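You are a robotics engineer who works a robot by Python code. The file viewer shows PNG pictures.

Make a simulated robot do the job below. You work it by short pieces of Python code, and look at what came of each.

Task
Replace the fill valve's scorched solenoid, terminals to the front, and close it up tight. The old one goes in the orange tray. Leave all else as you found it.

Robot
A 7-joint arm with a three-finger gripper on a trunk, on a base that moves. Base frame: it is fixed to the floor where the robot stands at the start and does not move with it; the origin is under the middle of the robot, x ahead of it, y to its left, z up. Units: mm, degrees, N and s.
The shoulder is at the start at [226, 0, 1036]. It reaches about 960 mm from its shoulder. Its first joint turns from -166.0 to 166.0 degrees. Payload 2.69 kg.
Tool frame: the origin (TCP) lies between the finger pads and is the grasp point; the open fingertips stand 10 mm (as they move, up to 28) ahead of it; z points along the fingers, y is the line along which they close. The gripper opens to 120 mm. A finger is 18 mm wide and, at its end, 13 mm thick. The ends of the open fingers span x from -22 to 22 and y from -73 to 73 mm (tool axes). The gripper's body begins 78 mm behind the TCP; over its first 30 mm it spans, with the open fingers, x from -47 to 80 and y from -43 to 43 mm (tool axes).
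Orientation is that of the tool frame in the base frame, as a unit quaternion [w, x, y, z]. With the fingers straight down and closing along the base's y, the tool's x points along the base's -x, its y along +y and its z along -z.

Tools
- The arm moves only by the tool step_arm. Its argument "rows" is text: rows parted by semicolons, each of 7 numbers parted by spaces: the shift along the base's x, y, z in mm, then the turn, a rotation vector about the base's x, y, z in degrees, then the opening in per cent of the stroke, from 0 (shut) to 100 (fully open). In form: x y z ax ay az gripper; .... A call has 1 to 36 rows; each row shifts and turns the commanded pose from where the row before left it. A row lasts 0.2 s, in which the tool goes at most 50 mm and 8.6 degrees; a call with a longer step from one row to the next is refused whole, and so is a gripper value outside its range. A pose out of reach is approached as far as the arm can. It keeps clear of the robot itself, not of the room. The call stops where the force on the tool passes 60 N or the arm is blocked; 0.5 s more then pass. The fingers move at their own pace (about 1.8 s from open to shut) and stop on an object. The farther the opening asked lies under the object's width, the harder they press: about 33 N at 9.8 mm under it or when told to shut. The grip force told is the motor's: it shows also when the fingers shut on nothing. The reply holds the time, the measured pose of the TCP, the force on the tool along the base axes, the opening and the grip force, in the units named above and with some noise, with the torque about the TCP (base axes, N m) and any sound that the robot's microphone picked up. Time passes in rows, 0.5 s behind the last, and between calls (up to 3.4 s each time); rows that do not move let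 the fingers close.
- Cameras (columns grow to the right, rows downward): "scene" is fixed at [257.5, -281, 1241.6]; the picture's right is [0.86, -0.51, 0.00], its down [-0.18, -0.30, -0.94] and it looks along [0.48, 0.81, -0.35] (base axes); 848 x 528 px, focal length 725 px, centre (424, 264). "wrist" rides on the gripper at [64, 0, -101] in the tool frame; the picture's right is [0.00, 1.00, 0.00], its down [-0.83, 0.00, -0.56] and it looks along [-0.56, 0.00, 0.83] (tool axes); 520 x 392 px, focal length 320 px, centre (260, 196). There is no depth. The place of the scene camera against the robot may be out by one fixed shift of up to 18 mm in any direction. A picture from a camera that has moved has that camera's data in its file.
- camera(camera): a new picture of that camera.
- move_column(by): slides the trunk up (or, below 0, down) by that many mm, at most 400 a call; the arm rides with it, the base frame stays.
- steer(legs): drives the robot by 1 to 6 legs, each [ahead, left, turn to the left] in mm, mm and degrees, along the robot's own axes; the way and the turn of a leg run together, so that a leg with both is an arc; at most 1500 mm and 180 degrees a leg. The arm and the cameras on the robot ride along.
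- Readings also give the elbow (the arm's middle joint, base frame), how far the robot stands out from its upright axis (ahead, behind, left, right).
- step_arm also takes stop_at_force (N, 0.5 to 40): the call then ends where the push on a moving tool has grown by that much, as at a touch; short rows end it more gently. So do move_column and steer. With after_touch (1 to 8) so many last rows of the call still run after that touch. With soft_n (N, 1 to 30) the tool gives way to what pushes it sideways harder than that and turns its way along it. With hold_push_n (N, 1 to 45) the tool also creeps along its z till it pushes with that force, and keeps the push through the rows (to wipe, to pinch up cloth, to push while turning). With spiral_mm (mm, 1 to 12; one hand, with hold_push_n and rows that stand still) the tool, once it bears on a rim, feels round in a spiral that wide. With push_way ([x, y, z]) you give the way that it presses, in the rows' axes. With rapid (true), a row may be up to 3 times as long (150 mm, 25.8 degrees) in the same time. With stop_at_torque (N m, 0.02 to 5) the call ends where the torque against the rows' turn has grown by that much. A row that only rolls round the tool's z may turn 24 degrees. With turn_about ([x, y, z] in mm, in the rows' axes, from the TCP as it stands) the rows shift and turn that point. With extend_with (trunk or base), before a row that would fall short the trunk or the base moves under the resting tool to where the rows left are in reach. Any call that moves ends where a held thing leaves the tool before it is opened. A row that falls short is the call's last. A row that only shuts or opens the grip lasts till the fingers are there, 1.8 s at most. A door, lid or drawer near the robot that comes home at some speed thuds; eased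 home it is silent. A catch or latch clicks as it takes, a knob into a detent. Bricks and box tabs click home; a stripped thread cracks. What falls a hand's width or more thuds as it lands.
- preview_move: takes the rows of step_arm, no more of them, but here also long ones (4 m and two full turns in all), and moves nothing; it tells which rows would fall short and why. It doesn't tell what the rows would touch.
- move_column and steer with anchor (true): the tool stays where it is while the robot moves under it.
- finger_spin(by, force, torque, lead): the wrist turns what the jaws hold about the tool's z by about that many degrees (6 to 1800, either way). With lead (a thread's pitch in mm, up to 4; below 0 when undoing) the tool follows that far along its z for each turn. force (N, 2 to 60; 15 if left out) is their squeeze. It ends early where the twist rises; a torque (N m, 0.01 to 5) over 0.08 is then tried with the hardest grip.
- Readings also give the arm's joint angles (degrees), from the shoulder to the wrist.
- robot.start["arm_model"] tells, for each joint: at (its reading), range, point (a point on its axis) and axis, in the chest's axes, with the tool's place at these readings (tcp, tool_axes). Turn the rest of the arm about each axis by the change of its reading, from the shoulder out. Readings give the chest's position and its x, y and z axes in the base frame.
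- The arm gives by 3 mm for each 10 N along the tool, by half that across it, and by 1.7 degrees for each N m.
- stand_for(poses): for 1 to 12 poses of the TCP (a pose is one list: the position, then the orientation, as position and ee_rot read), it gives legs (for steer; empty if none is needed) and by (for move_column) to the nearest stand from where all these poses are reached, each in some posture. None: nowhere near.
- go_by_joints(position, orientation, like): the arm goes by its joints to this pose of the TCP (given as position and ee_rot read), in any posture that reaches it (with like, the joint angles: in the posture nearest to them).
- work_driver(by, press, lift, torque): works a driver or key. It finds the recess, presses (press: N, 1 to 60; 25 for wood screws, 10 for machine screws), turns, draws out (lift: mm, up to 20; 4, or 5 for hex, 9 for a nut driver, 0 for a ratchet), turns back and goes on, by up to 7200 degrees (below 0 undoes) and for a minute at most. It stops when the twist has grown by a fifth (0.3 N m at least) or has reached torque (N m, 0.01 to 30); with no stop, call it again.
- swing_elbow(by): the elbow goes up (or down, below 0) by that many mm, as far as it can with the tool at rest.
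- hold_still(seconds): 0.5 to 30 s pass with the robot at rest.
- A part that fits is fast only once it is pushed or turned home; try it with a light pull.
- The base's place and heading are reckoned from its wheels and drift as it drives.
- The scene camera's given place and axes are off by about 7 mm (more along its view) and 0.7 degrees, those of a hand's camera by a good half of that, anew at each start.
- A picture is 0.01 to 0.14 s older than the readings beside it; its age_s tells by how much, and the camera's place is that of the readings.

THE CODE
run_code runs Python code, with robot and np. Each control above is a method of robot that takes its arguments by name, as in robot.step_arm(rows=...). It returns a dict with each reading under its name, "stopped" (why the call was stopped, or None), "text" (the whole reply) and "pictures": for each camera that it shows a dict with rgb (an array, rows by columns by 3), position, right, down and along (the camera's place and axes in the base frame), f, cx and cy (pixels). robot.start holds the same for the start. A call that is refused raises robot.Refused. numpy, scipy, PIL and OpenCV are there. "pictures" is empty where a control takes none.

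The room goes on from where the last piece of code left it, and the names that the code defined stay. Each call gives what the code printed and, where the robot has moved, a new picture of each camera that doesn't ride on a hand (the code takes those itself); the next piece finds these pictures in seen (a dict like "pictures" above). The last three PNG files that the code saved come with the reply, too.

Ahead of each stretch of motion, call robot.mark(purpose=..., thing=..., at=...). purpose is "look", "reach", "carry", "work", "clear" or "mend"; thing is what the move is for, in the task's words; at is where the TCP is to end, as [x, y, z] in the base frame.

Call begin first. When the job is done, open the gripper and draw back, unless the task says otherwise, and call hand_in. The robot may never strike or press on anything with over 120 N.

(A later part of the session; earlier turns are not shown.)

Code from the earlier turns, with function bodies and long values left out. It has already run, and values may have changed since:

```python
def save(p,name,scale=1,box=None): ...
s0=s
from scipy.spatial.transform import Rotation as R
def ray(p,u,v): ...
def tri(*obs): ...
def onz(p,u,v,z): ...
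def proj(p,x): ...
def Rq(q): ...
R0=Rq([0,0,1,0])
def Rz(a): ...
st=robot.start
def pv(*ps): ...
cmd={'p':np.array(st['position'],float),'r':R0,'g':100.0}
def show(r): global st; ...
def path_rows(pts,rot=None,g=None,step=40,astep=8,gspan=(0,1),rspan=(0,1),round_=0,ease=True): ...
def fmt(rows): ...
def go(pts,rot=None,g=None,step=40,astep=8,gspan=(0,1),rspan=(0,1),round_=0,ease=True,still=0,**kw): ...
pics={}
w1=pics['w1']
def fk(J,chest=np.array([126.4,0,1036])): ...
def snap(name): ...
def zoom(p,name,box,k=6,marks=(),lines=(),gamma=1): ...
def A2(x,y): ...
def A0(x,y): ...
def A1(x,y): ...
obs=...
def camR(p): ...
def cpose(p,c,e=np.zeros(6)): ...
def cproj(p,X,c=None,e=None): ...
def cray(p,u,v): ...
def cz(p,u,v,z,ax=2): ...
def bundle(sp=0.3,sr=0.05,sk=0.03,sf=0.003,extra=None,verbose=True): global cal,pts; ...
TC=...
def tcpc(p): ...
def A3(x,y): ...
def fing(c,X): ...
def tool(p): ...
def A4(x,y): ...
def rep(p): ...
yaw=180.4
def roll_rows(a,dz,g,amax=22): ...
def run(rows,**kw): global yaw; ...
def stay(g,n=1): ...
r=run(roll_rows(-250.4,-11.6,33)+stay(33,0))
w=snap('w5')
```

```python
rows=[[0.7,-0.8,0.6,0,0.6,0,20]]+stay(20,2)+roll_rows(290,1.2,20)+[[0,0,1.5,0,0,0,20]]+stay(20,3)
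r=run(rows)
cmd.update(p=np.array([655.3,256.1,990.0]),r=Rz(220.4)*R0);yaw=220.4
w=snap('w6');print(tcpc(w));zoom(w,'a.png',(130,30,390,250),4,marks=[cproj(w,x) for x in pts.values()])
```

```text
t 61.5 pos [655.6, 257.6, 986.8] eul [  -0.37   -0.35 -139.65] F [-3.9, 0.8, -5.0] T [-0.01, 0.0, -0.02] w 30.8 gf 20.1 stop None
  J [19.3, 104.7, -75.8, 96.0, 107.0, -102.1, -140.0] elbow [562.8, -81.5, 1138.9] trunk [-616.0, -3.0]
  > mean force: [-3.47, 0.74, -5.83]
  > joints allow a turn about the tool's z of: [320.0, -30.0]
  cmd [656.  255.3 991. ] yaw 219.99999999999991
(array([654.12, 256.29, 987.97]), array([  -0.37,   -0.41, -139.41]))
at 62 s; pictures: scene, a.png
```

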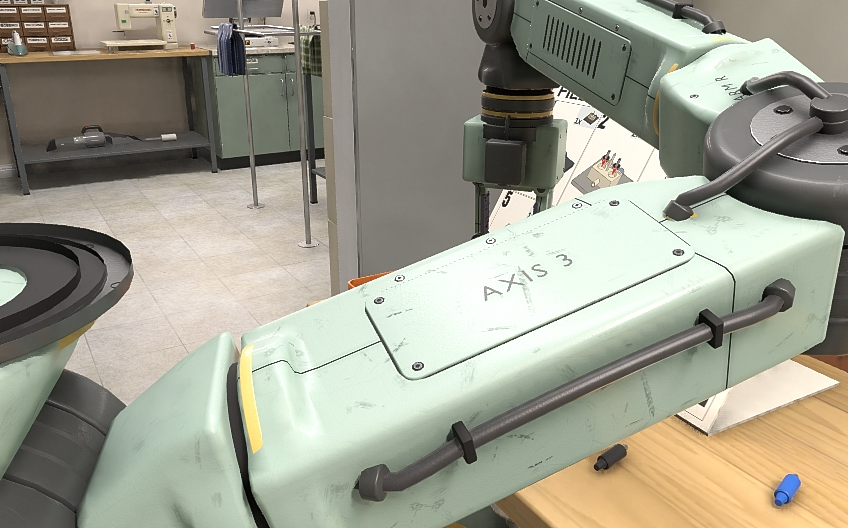

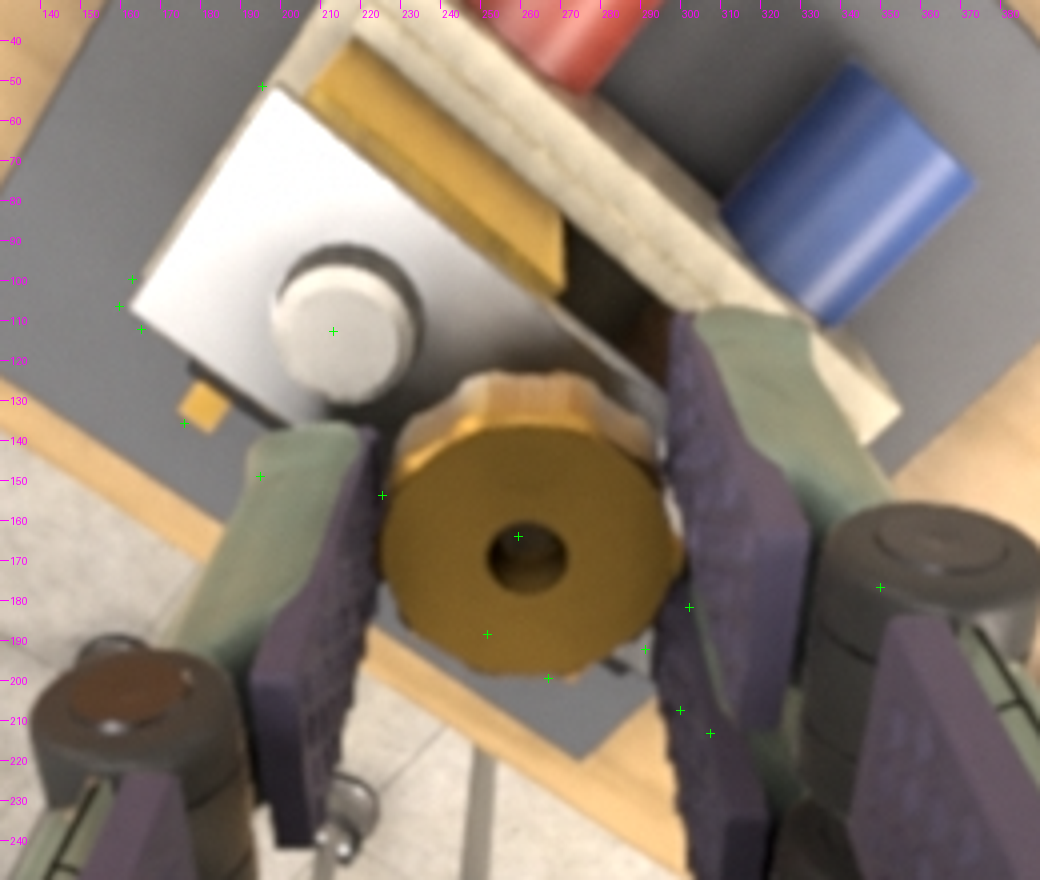

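```python
turned=1080+290
def undo_stroke(dx=0,dy=0,rise=1.1):
    global turned
    rows=[[dx,dy,-1.5,0,0,0,33]]+stay(33,1)+roll_rows(-288,0,33)+stay(20,2)+roll_rows(288,rise,20)+[[0,0,1.5,0,0,0,20]]+stay(20,3)
    turned+=288
    return run(rows) if len(rows)<=36 else (run(rows[:17]),run(rows[17:]))[1]
def roll_rows(a,dz,g,amax=22.5):
    n=int(np.ceil(abs(a)/amax))+1
    wt=np.ones(n);wt[0]=wt[-1]=0.5;wt/=wt.sum()
    return [[0,0,dz*k,0,0,a*k,g] for k in wt]
for i in range(4):
    r=undo_stroke(dx=-0.4 if i==0 else 0)
    fz=r['mean force'][2]
    if r['stopped'] or fz>-3 or fz<-10: break
print(turned)
w=snap('w7');print(tcpc(w));zoom(w,'a.png',(130,30,390,250),4,marks=[cproj(w,x) for x in pts.values()])
```

```text
t 69.6 pos [654.3, 257.1, 992.2] eul [  -0.67   -0.49 -139.5 ] F [-2.6, 1.1, 0.8] T [0.07, 0.07, 0.01] w 30.8 gf 20.1 stop None
  J [19.3, 104.7, -75.4, 95.6, 107.3, -102.5, -140.3] elbow [562.8, -81.5, 1138.9] trunk [-616.0, -3.0]
  > mean force: [-2.56, 1.07, -0.47]
  > joints allow a turn about the tool's z of: [320.0, -30.0]
  cmd [654.9 256.1 991.1] yaw 220.4
1658
(array([653.74, 256.2 , 991.07]), array([  -0.72,   -0.5 , -139.22]))
at 70 s; pictures: scene, a.png
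```

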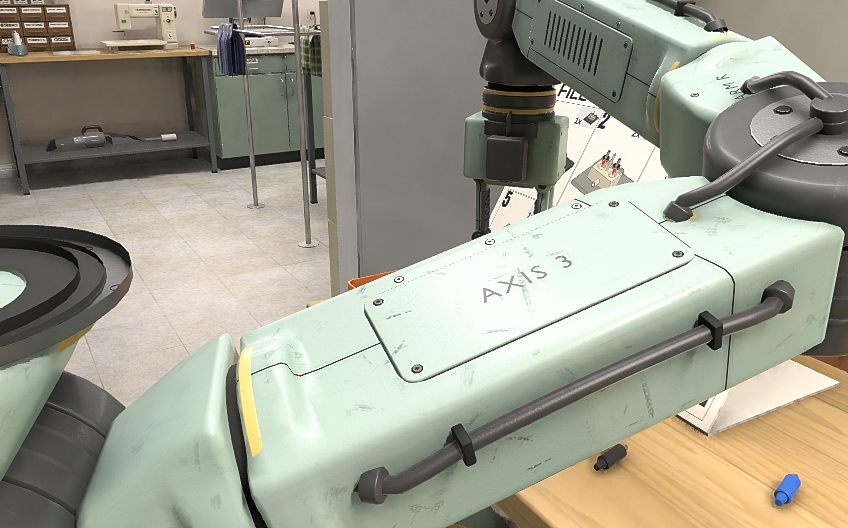

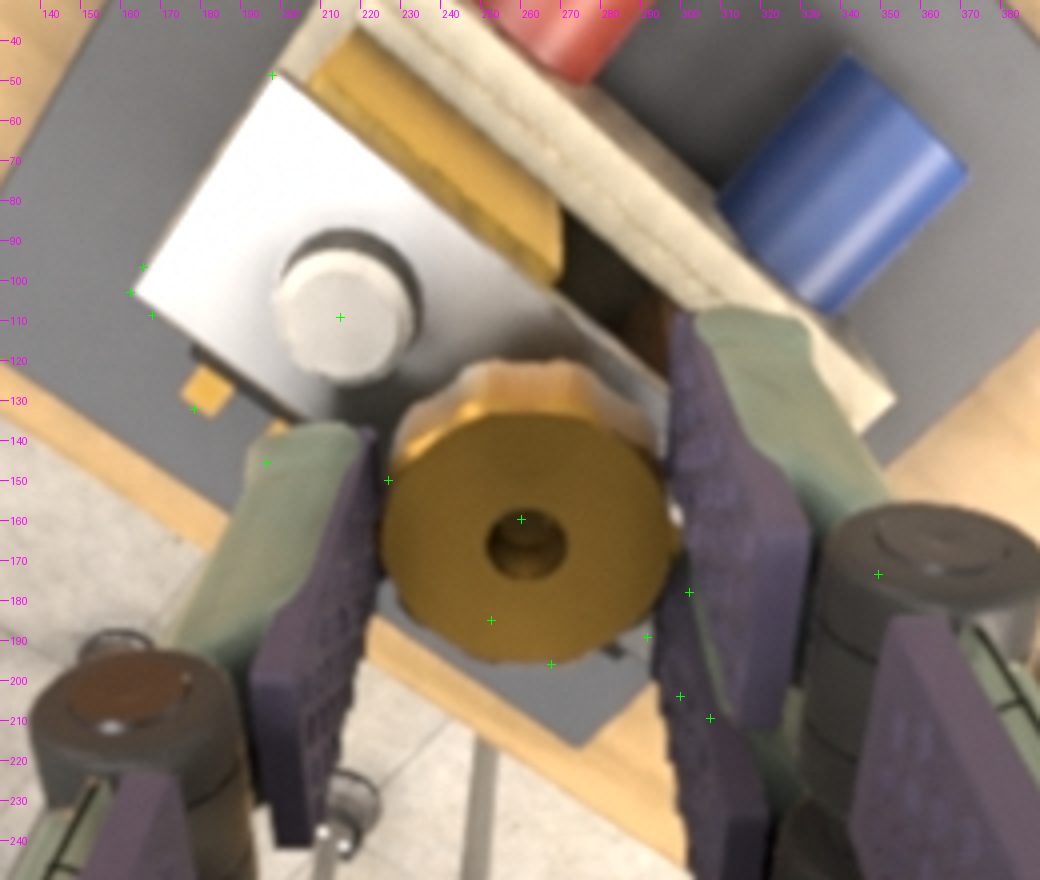

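```python
robot.mark(purpose='carry',thing="fill valve's nut",at=[654.6,256.2,1016])
r=go([[654.6,256.2,1016]],step=6,stop_at_force=7)
w=snap('w8');print(tcpc(w));zoom(w,'a.png',(130,30,390,250),4,marks=[cproj(w,x) for x in pts.values()])
for n,uv in dict(black1=(272,221),black2=(304,216),blue1=(333,279),blue2=(362,273),red=(397,311),edge=(222,250),edge2=(232,380),board=(367,227),mat1=(249,361),mat2=(392,340),spare=(332,382)).items(): print(n,cz(w1,*uv,866))
print('baseFR',cz(w1,*A1(127,997),874.5),cz(w1,*A1(944,991),874.5))
```

```text
t 71.2 pos [654.7, 257.2, 1015.5] eul [  -0.52   -0.42 -139.76] F [0.8, 0.3, -1.2] T [0.01, 0.01, -0.01] w 30.8 gf 20.1 stop None
  J [18.8, 106.9, -74.0, 93.4, 109.0, -104.2, -140.7] elbow [559.1, -77.6, 1153.5] trunk [-616.0, -3.0]
  > joints allow a turn about the tool's z of: [320.0, -30.0]
  cmd [ 654.6  256.2 1016. ]
(array([ 653.62,  257.01, 1016.83]), array([  -0.53,   -0.38, -139.5 ]))
black1 [633.26  98.72 866.  ]
black2 [672.98 107.21 866.  ]
blue1 [724.45  -5.6  866.  ]
blue2 [764.09   7.3  866.  ]
red [835.16 -76.98 866.  ]
edge [567.16  48.22 866.  ]
edge2 [ 566.78 -294.01  866.  ]
board [755.03  90.86 866.  ]
mat1 [ 600.72 -224.94  866.  ]
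mat2 [ 846.02 -154.98  866.  ]
spare [ 762.37 -297.06  866.  ]
baseFR [580.2  180.63 874.5 ] [729.74 183.97 874.5 ]
at 71 s; pictures: scene, a.png
```

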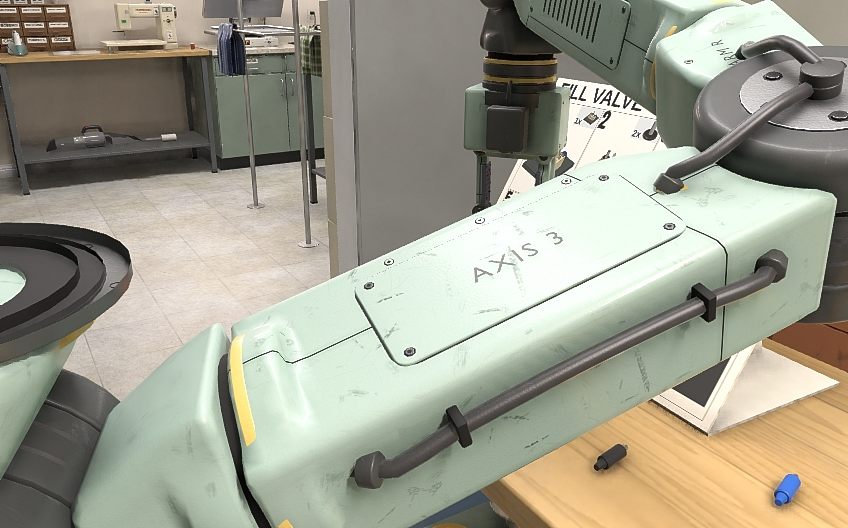

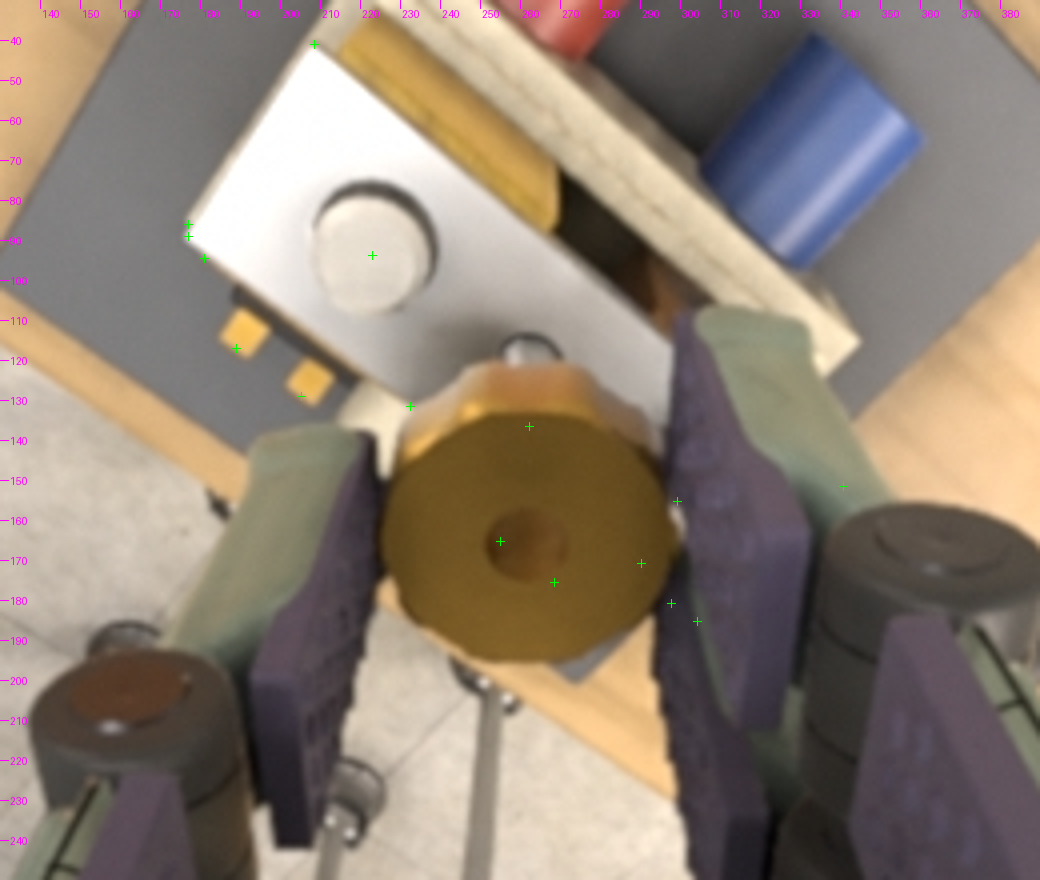

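```python
def syncr():
    cmd['r']=Rq(st['ee_rot'])
def Y(a): return Rz(a)*R0
syncr()
robot.mark(purpose='carry',thing="fill valve's nut",at=[612,143,901])
r=go([[612,143,1022],[612,143,912]],Y(181),round_=45,step=30,rspan=(0,0.7))
w=snap('w9')
r=go([[612,143,894]],step=2,ease=False,stop_at_force=3)
w=snap('w10');print(tcpc(w));save(w,'a.png',2)
```

```text
t 73.4 pos [611.9, 144.0, 911.7] eul [   0.      0.46 -179.2 ] F [0.1, 0.2, -0.3] T [0.04, -0.05, 0.02] w 30.8 gf 19.9 stop None
  J [41.0, 102.2, -79.6, 119.4, 105.3, -92.7, -100.9] elbow [513.2, -205.5, 1122.3] trunk [-616.0, -3.0]
  > joints allow a turn about the tool's z of: [280.0, -70.0]
  cmd [612. 143. 912.]
t 76.1 pos [611.7, 144.7, 897.9] eul [   0.      0.46 -179.2 ] F [-0.3, 0.1, -0.7] T [0.04, -0.01, -0.03] w 30.8 gf 19.7 stop stopped in row 10: the force on the tool changed by as much as was asked; the commanded pose now lies on the row's line, as far along as the tool got
  J [41.0, 101.5, -81.5, 120.0, 103.8, -91.4, -100.8] elbow [512.8, -204.4, 1117.0] trunk [-616.0, -2.0]
  > joints allow a turn about the tool's z of: [280.0, -70.0]
  > stopped in row 10: the force on the tool changed by as much as was asked; the commanded pose now lies on the row's line, as far along as the tool got
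  cmd [611.7 144.7 897.9]
(array([611.06, 143.56, 898.03]), array([  -0.09,    0.43, -178.92]))
at 76 s; pictures: scene, a.png
```

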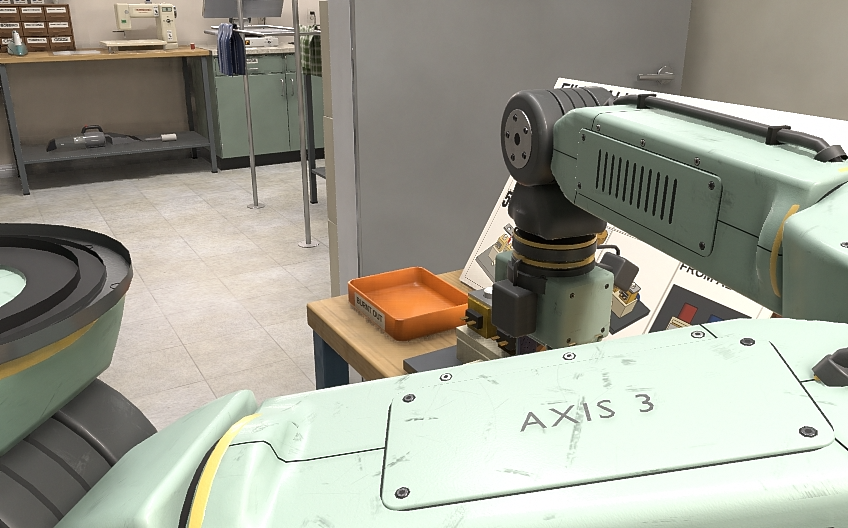

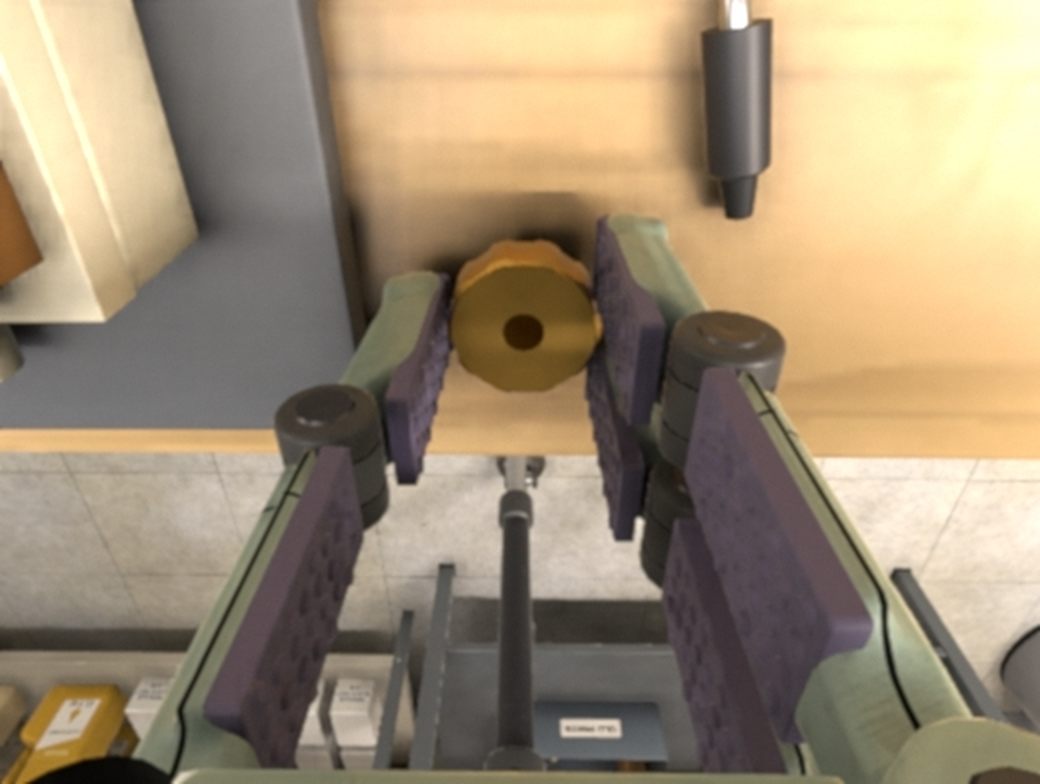

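```python
cmd['p']=np.array([612,143,897.9]);NUT=cmd['p'].copy()
robot.mark(purpose='clear',thing="fill valve's nut",at=[612,143,960])
r=run([[0,0,-0.3,0,0,0,20]]+stay(38,1))
robot.mark(purpose='reach',thing="fill valve's retaining plate",at=[654.4,255.8,982])
r=go([[612,143,1012],[654.4,255.8,1012],[654.4,255.8,982]],Y(181.2),g=87,gspan=(0.3,1),round_=30,step=30)
w=snap('w11');print(tcpc(w));zoom(w,'a.png',(80,30,440,250),3,marks=[cproj(w,x) for x in pts.values()]);save(w,'b.png',2)
```

```text
t 77.0 pos [611.7, 143.7, 900.1] eul [   0.      0.46 -179.2 ] F [0.3, -0.3, 0.2] T [0.01, -0.01, 0.02] w 45.0 gf 0.0 stop None
  J [41.0, 101.6, -81.3, 119.9, 104.0, -91.6, -100.8] elbow [515.5, -203.1, 1116.9] trunk [-616.0, -2.0]
  > joints allow a turn about the tool's z of: [280.0, -70.0]
  cmd [612.  143.  897.6] yaw 220.4
t 79.6 pos [654.4, 255.1, 983.7] eul [   0.23    0.34 -179.2 ] F [0.6, 1.2, -0.2] T [-0.02, 0.03, 0.05] w 104.1 gf 0.0 stop None
  J [20.6, 108.5, -79.5, 97.2, 109.5, -97.7, -101.2] elbow [556.9, -85.2, 1158.9] trunk [-616.0, -2.0]
  > joints allow a turn about the tool's z of: [280.0, -70.0]
  cmd [654.4 255.8 982. ]
(array([653.28, 254.77, 982.32]), array([   0.2 ,    0.43, -178.94]))
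at 80 s; pictures: scene, a.png, b.png
```

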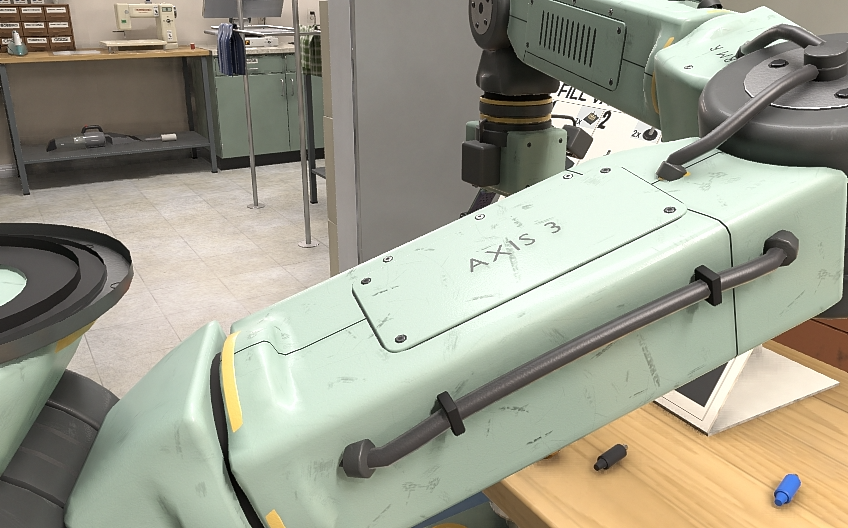

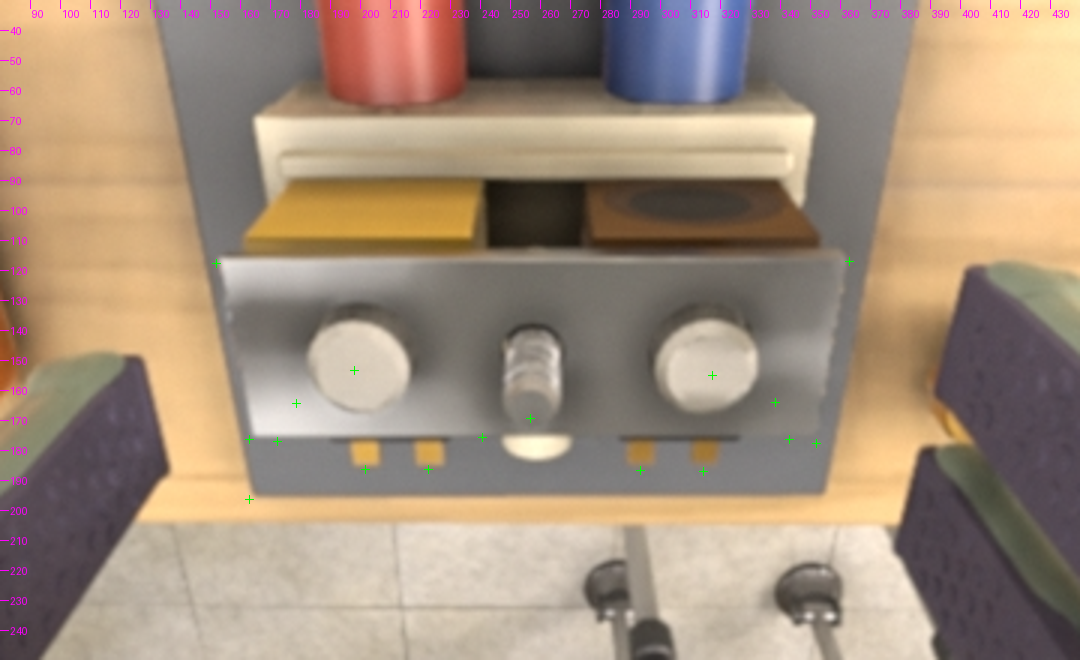

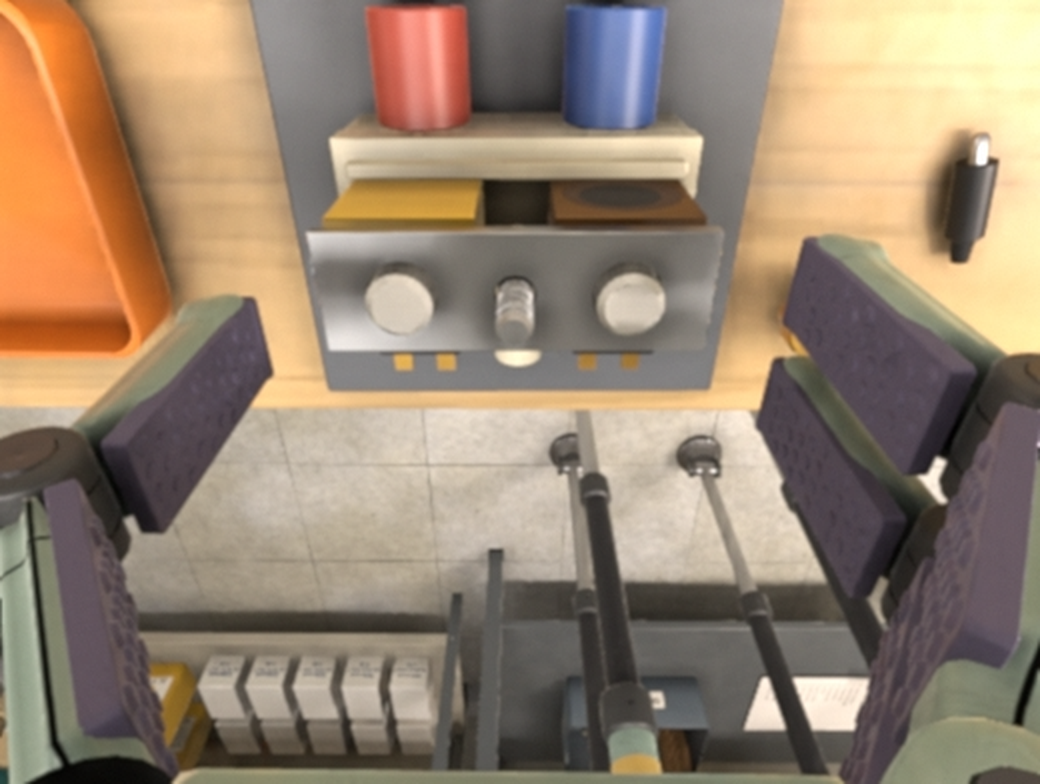

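```python
def A11(x,y): return (80+x/3,30+y/3)
for n,xy in dict(tubeL=(359,365),tubeR=(707,366),plBL=(221,259),plBR=(845,257),plFL=(252,436),plFR=(812,436),t4=(366,465),t3=(429,465),t2=(640,463),t1=(704,463),baseFL=(255,495)).items(): obs[n]['w11']=A11(*xy)
obs['baseFR']=dict(w1=A1(127,997),w11=A11(826,494))
obs['bodyBL']=dict(w1=A1(801,305),w4=A4(125,115),w11=A11(254,116))
obs['bodyBR']=dict(w1=A1(731,958),w4=A4(994,104),w11=A11(815,115))
bundle(sp=0.8,sr=0.1,extra=fing)
rep(w)
for uv,x,sg in [(A11(966,268),22,1),(A11(935,396),4,1),(A11(919,449),-4,1),(A11(895,552),-22,1),(A11(143,357),9,-1),(A11(171,472),-9,-1)]: print(cz(TC,*uv,sg*104.1/2,1),cz(TC,*uv,x,0))
o,Rt=tool(w)
for n in('plBL','plBR','plFL','plFR','tubeL','tubeR'): print(n,(pts[n]-o)@Rt)
```

```text
cost 39.38850833872776 cal [0.919, 0.954, 0.127, 0.222, -0.426, -0.466, -0.015, 0.003] sd [0.36, 0.324, 0.523, 0.126, 0.129, 0.119, 0.008, 0.003]
w0 [-0.41 -0.42 -0.3   0.06 -0.03 -0.05]
w1 [ 0.54 -0.06 -0.99 -0.01  0.03 -0.02]
w11 [ 0.01 -0.26  1.42 -0.01 -0.04 -0.01]
w2 [ 0.22  0.06 -0.17 -0.02  0.01  0.03]
w3 [-0.97  0.53 -0.24  0.05 -0.    0.06]
w4 [ 0.5   0.16  0.5   0.03  0.02 -0.  ]
nut [653.06 256.27 968.1 ] [0.48 0.41 0.84] {'w0': [0.2, -0.0], 'w1': [-0.2, -0.1], 'w2': [0.0, -0.2], 'w3': [-0.2, 0.3]}
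tubeL [652.58 282.34 953.17] [0.43 0.41 0.77] {'w0': [0.1, -0.8], 'w1': [0.1, 0.5], 'w2': [-1.1, 0.1], 'w4': [-0.4, 0.2], 'w11': [-0.5, -0.1]}
tubeR [653.92 229.61 953.88] [0.45 0.46 0.79] {'w0': [0.5, -0.1], 'w2': [0.3, 0.1], 'w11': [0.5, 0.1]}
plFR [639.29 210.08 948.32] [0.45 0.48 0.8 ] {'w0': [-0.5, 0.3], 'w1': [0.7, -0.5], 'w2': [-0.0, -0.5], 'w3': [0.2, 0.0], 'w11': [0.3, 0.1]}
plFL [636.92 301.82 948.03] [0.43 0.4  0.77] {'w0': [0.0, 0.2], 'w1': [-0.0, 0.1], 'w2': [0.2, -0.3], 'w3': [-0.1, 0.1], 'w11': [0.0, -0.1]}
plBL [666.51 302.57 947.23] [0.45 0.43 0.81] {'w0': [-0.2, -0.2], 'w1': [-0.0, 0.1], 'w4': [0.1, 0.0], 'w11': [-0.2, -0.1]}
plBR [669.46 210.68 948.75] [0.48 0.52 0.9 ] {'w0': [-0.0, 0.3], 'w1': [-0.4, -0.2], 'w4': [-0.1, -0.2], 'w11': [0.2, 0.0]}
bodyFL [624.45 303.6  911.1 ] [0.46 0.44 0.98] {'w0': [0.1, 0.1], 'w1': [-0.2, -0.0], 'w2': [0.1, 0.1], 'w3': [-0.2, 0.0]}
bodyFR [627.12 207.17 911.13] [0.5  0.56 1.15] {'w0': [0.1, -0.1], 'w1': [-0.1, 0.1], 'w2': [0.1, 0.1], 'w3': [-0.1, 0.0]}
baseFL [576.49 328.96 873.79] [0.54 0.54 1.11] {'w0': [-0.4, -0.2], 'w1': [0.1, -0.0], 'w11': [-0.2, 0.0]}
baseBL [726.03 332.93 872.82] [0.99 0.7  1.72] {'w0': [0.3, 0.0], 'w1': [-0.0, 0.1]}
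t1 [621.52 223.27 927.86] [0.44 0.46 0.93] {'w1': [0.5, -0.0], 'w2': [-0.2, -0.0], 'w3': [-0.1, -0.1], 'w11': [-0.3, 0.0]}
t2 [621.24 235.3  927.95] [0.44 0.44 0.92] {'w1': [0.2, -0.1], 'w2': [-0.1, 0.2], 'w3': [0.1, -0.2], 'w11': [-0.0, 0.1]}
t3 [620.02 275.42 928.32] [0.42 0.4  0.9 ] {'w1': [-0.0, -0.1], 'w2': [0.2, -0.0], 'w3': [-0.1, 0.0], 'w11': [0.2, 0.0]}
t4 [619.8  287.45 928.27] [0.43 0.4  0.88] {'w1': [-0.1, -0.0], 'w2': [0.4, 0.0], 'w3': [0.2, 0.1], 'w4': [0.5, 0.1], 'w11': [0.2, -0.1]}
coilL_FL [634.48 298.59 943.82] [0.46 0.43 0.92] {'w0': [-0.8, 0.1], 'w1': [-0.0, -0.6], 'w2': [-0.1, 0.0]}
coilL_FR [635.75 264.34 943.42] [0.45 0.4  0.92] {'w0': [0.3, -0.1], 'w1': [-0.1, 0.3], 'w2': [-0.2, 0.3], 'w3': [0.2, -0.2]}
coilR_FR [637.07 213.14 943.87] [0.5  0.53 1.02] {'w0': [-0.2, 0.0], 'w1': [0.1, -0.1], 'w2': [0.0, 0.1], 'w3': [0.0, -0.2]}
baseFR [579.46 178.62 871.6 ] [0.82 0.84 1.72] {'w1': [-0.1, 0.5], 'w11': [-0.3, -0.2]}
bodyBL [679.09 305.11 910.98] [0.49 0.47 1.09] {'w1': [0.0, -0.0], 'w4': [-0.1, -0.4], 'w11': [0.1, 0.4]}
bodyBR [681.56 208.4  910.46] [0.52 0.61 1.41] {'w1': [-0.0, 0.0], 'w4': [0.1, 0.1], 'w11': [-0.1, -0.1]}
tool [653.27 254.6  983.75] [   0.16    0.42 -178.96] fk [ 0.79  1.24 -3.49] read [ 1.13  0.5  -0.05] cmd [ 1.13  1.2  -1.75]
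[21.75 52.05 12.86] [22.   51.74 12.17]
[ 4.36 52.05 12.44] [ 4.   52.36 13.14]
[-4.22 52.05 13.2 ] [-4.   51.89 12.83]
[-21.33  52.05  12.46] [-22.    52.45  13.36]
[  8.98 -52.05  12.91] [  9.   -52.03  12.86]
[ -8.71 -52.05  12.87] [ -9.   -52.26  13.33]
plBL [ 13.84 -47.82  36.49]
plBR [15.13 44.1  35.24]
plFL [-15.75 -47.61  35.47]
plFR [-15.05  44.15  35.45]
tubeL [ -0.42 -27.83  30.5 ]
tubeR [-0.02 24.91 29.94]
at 80 s; pictures: none, as the robot has not moved
```

```python
robot.mark(purpose='reach',thing="fill valve's retaining plate",at=[654.3,257.3,958.2])
r=go([[654.3,257.3,958.2]],step=8,stop_at_force=6)
w=snap('w12');print(tcpc(w));zoom(w,'a.png',(80,50,440,270),3,marks=[cproj(w,x) for x in pts.values()])
r=run(stay(72,3))
w=snap('w13');print(tcpc(w));zoom(w,'b.png',(80,50,440,270),3,marks=[cproj(w,x) for x in pts.values()])
```

```text
t 81.1 pos [652.9, 257.6, 960.1] eul [   0.23    0.34 -179.2 ] F [0.1, 0.1, -0.9] T [0.03, 0.01, -0.01] w 104.1 gf 0.1 stop None
  J [20.7, 107.2, -81.4, 98.8, 107.9, -95.6, -100.5] elbow [557.8, -90.6, 1149.5] trunk [-616.0, -2.0]
  > joints allow a turn about the tool's z of: [280.0, -70.0]
  cmd [654.3 257.3 958.2]
(array([653.61, 256.48, 960.76]), array([   0.16,    0.39, -178.97]))
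t 82.2 pos [652.9, 257.4, 960.2] eul [   0.12    0.34 -178.74] F [-0.8, -1.4, 0.1] T [0.04, 0.02, -0.02] w 92.2 gf 17.1 stop None
  J [20.7, 107.1, -81.4, 98.9, 107.8, -95.6, -101.0] elbow [557.8, -90.6, 1149.5] trunk [-616.0, -2.0]
  > mean force: [0.07, -0.3, 0.42]
  > joints allow a turn about the tool's z of: [280.0, -70.0]
  cmd [654.3 257.3 958.2] yaw 220.4
(array([652.87, 257.09, 959.34]), array([   0.21,    0.42, -178.42]))
at 82 s; pictures: scene, a.png, b.png
```

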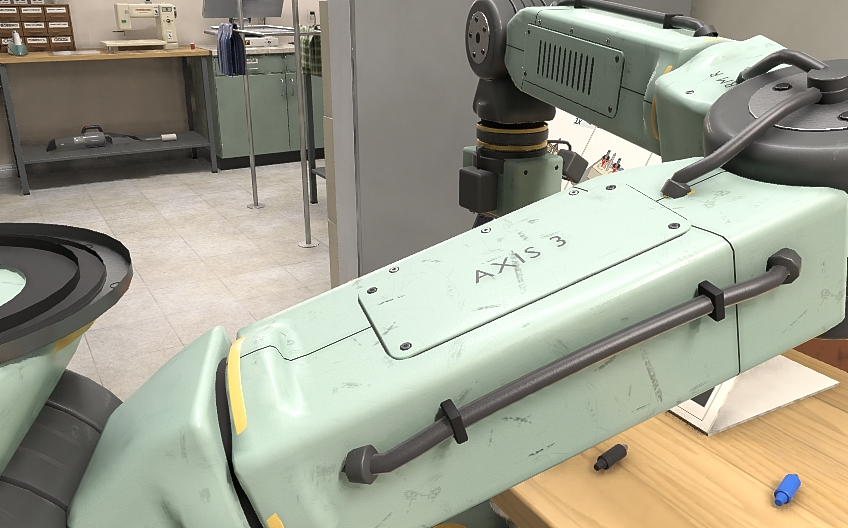

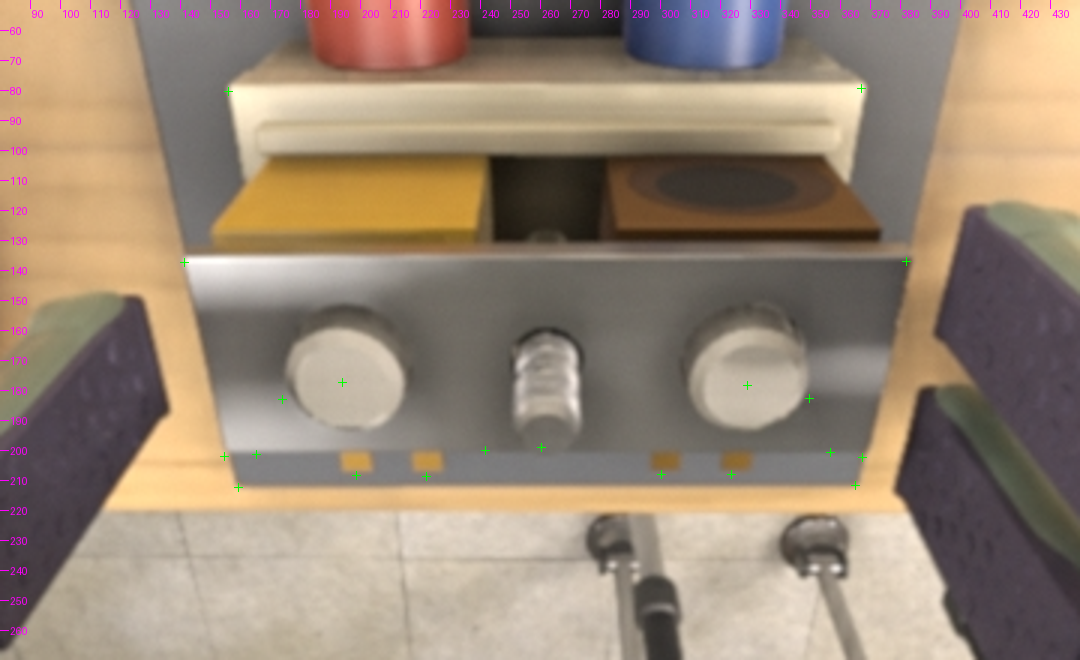

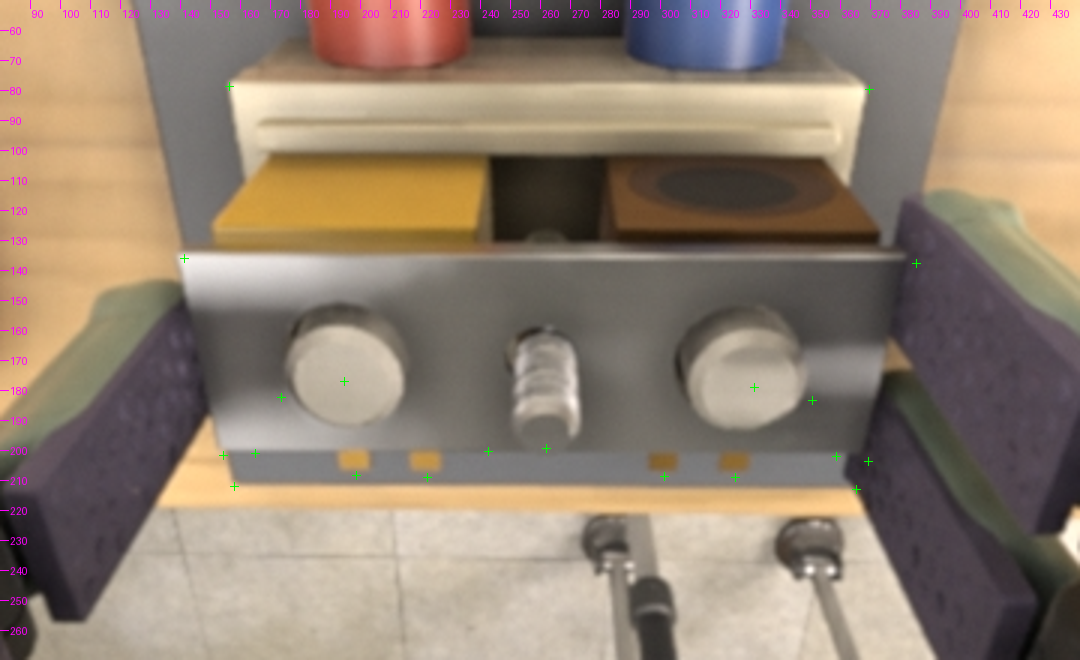

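```python
def B(x,y): return (80+x/3,50+y/3)
for uv,x,sg in [(B(903,201),22,1),(B(847,473),-22,1),(B(210,408),-9,-1)]: print(cz(TC,*uv,sg*92.2/2,1))
for uv,sg in [(B(180,253),-1),(B(906,257),1),(B(220,450),-1),(B(861,453),1)]: print('plate',cz(TC,*uv,sg*46,1))
PL0=cmd['p'].copy()
robot.mark(purpose='carry',thing="fill valve's retaining plate",at=[654.3,257.3,990])
r=go([[654.3,257.3,990]],step=6,stop_at_force=6)
w=snap('w14');print(tcpc(w));zoom(w,'b.png',(80,50,440,270),3,marks=[cproj(w,x) for x in pts.values()])
```

```text
[20.72 46.1  18.04]
[-21.16  46.1   16.93]
[ -7.56 -46.1   12.16]
plate [ 15.06 -46.    13.08]
plate [15.32 46.   12.76]
plate [-14.67 -46.    12.2 ]
plate [-14.85  46.    13.05]
t 84.0 pos [654.5, 257.5, 992.9] eul [   0.12    0.46 -178.74] F [-0.1, 0.1, -1.9] T [-0.02, 0.02, -0.01] w 92.2 gf 17.3 stop None
  J [20.1, 108.7, -78.6, 96.3, 109.6, -98.8, -101.8] elbow [554.8, -82.7, 1161.8] trunk [-616.0, -2.0]
  > joints allow a turn about the tool's z of: [280.0, -70.0]
  cmd [654.3 257.3 990. ]
(array([652.91, 256.13, 991.63]), array([   0.13,    0.33, -178.43]))
at 84 s; pictures: scene, b.png
```

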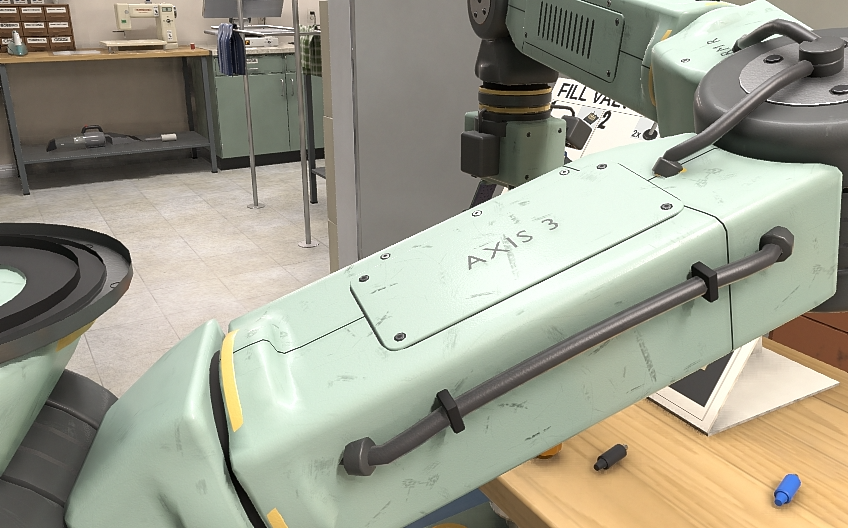

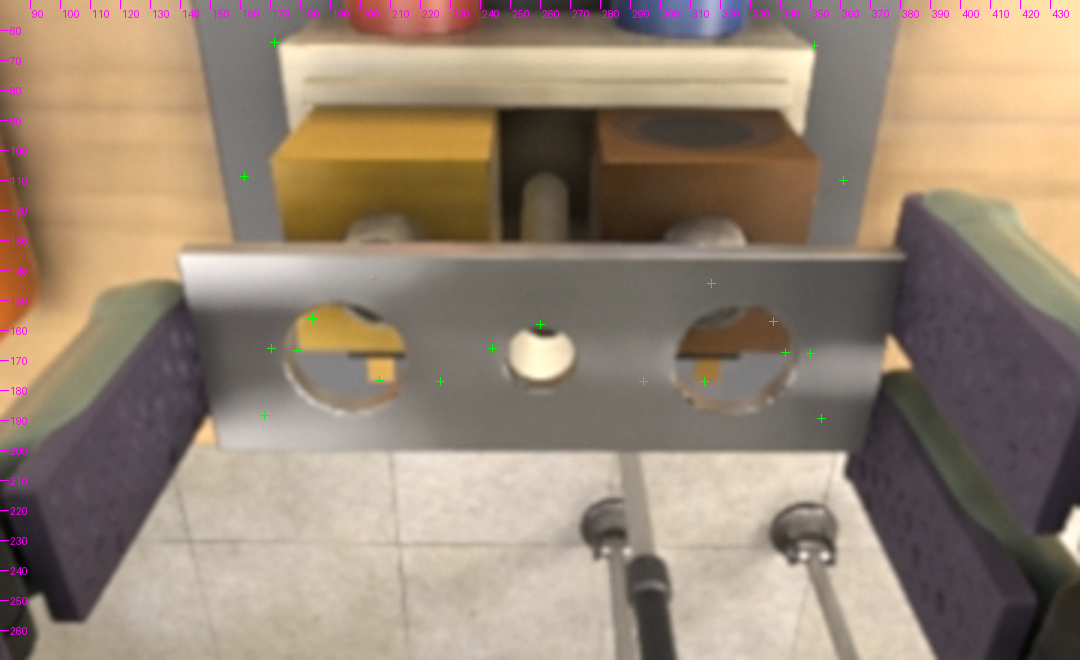

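```python
pv(([645,5,995],cmd['r']),([645,5,875],cmd['r']))
robot.mark(purpose='carry',thing="fill valve's retaining plate",at=[645,5,878])
r=go([[654.3,257.3,1002],[650,120,1002],[645,5,960],[645,5,888]],round_=50,step=32)
w=snap('w15')
r=go([[645,5,872]],step=1.6,ease=False,stop_at_force=3)
w=snap('w16');print(tcpc(w));save(w,'a.png',2)
```

```text
every row is in reach
t 87.0 pos [646.6, 5.5, 887.8] eul [   0.12    0.34 -178.74] F [0.8, 0.6, -0.4] T [-0.01, 0.02, -0.02] w 92.2 gf 17.2 stop None
  J [59.5, 98.8, -81.8, 118.8, 101.2, -92.8, -121.1] elbow [438.4, -287.5, 1094.4] trunk [-616.0, -2.0]
  > joints allow a turn about the tool's z of: [300.0, -50.0]
  cmd [645.   5. 888.]
t 89.2 pos [645.1, 4.4, 881.9] eul [   0.12    0.34 -178.74] F [0.0, -0.5, -0.5] T [0.02, 0.0, 0.01] w 92.2 gf 17.4 stop stopped in row 9: the force on the tool changed by as much as was asked; the commanded pose now lies on the row's line, as far along as the tool got
  J [59.7, 98.1, -82.3, 119.3, 100.4, -92.6, -121.0] elbow [433.9, -290.0, 1093.8] trunk [-615.0, -2.0]
  > joints allow a turn about the tool's z of: [300.0, -50.0]
  > stopped in row 9: the force on the tool changed by as much as was asked; the commanded pose now lies on the row's line, as far along as the tool got
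  cmd [645.1   4.4 881.9]
(array([643.45,   4.73, 881.91]), array([   0.28,    0.35, -178.49]))
at 89 s; pictures: scene, a.png
```

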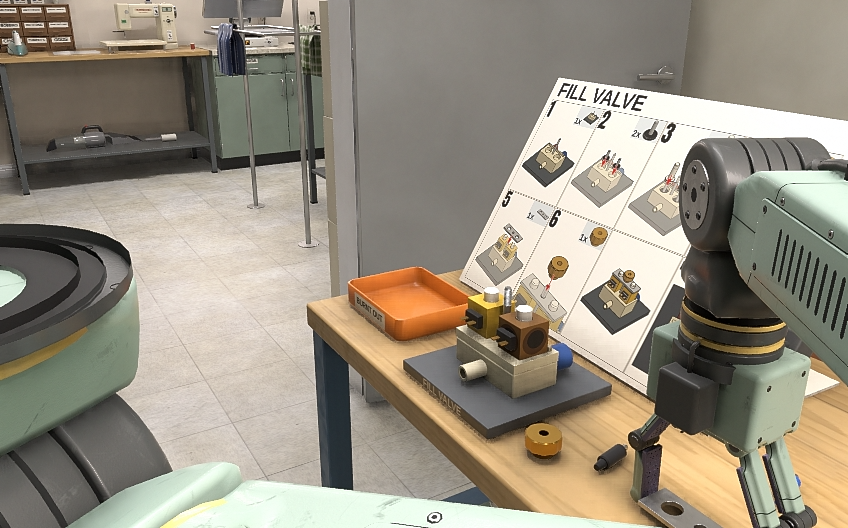

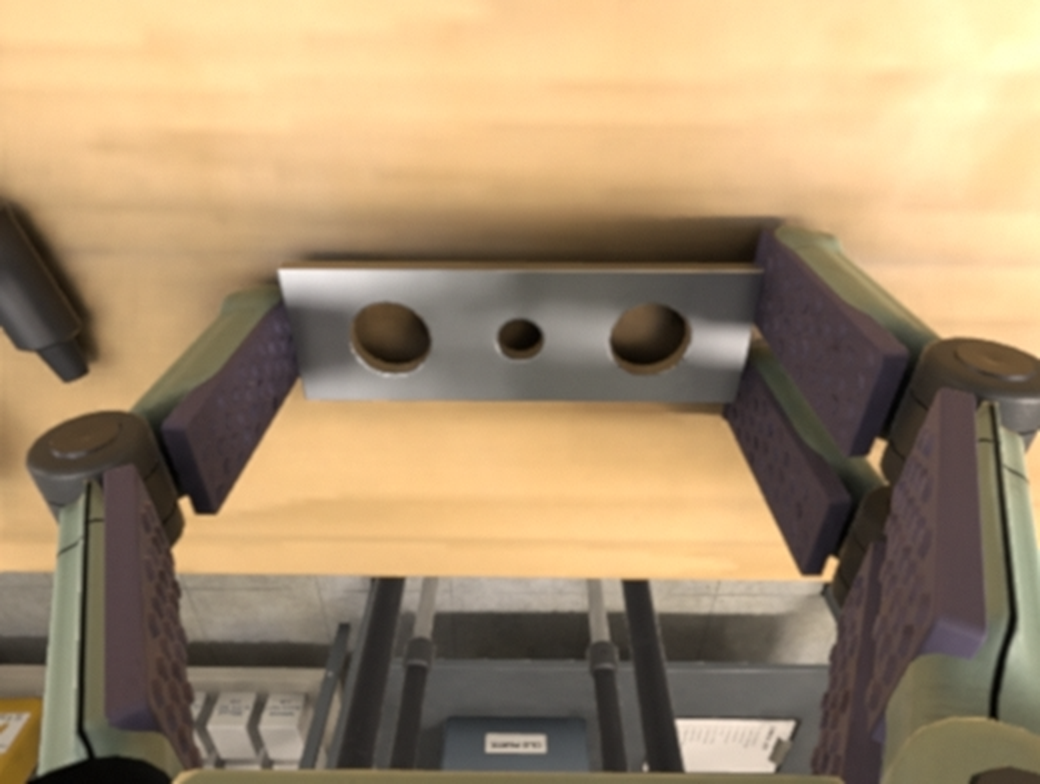

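```python
s=seen['scene']
zoom(s,'a.png',(590,420,730,528),8,gamma=0.8)
zoom(s0,'b.png',(140,90,250,200),8,gamma=0.8)
zoom(s,'c.png',(440,260,590,470),5,gamma=0.9)
print(cz(w,250,288,861.7),cz(pics['w10'],250,227.5,861.7),cz(pics['w11'],250,204.5,861.7))
```

```text
[564.54   8.14 861.7 ] [562.52 148.44 861.7 ] [560.82 262.09 861.7 ]
at 89 s; pictures: a.png, b.png, c.png
```

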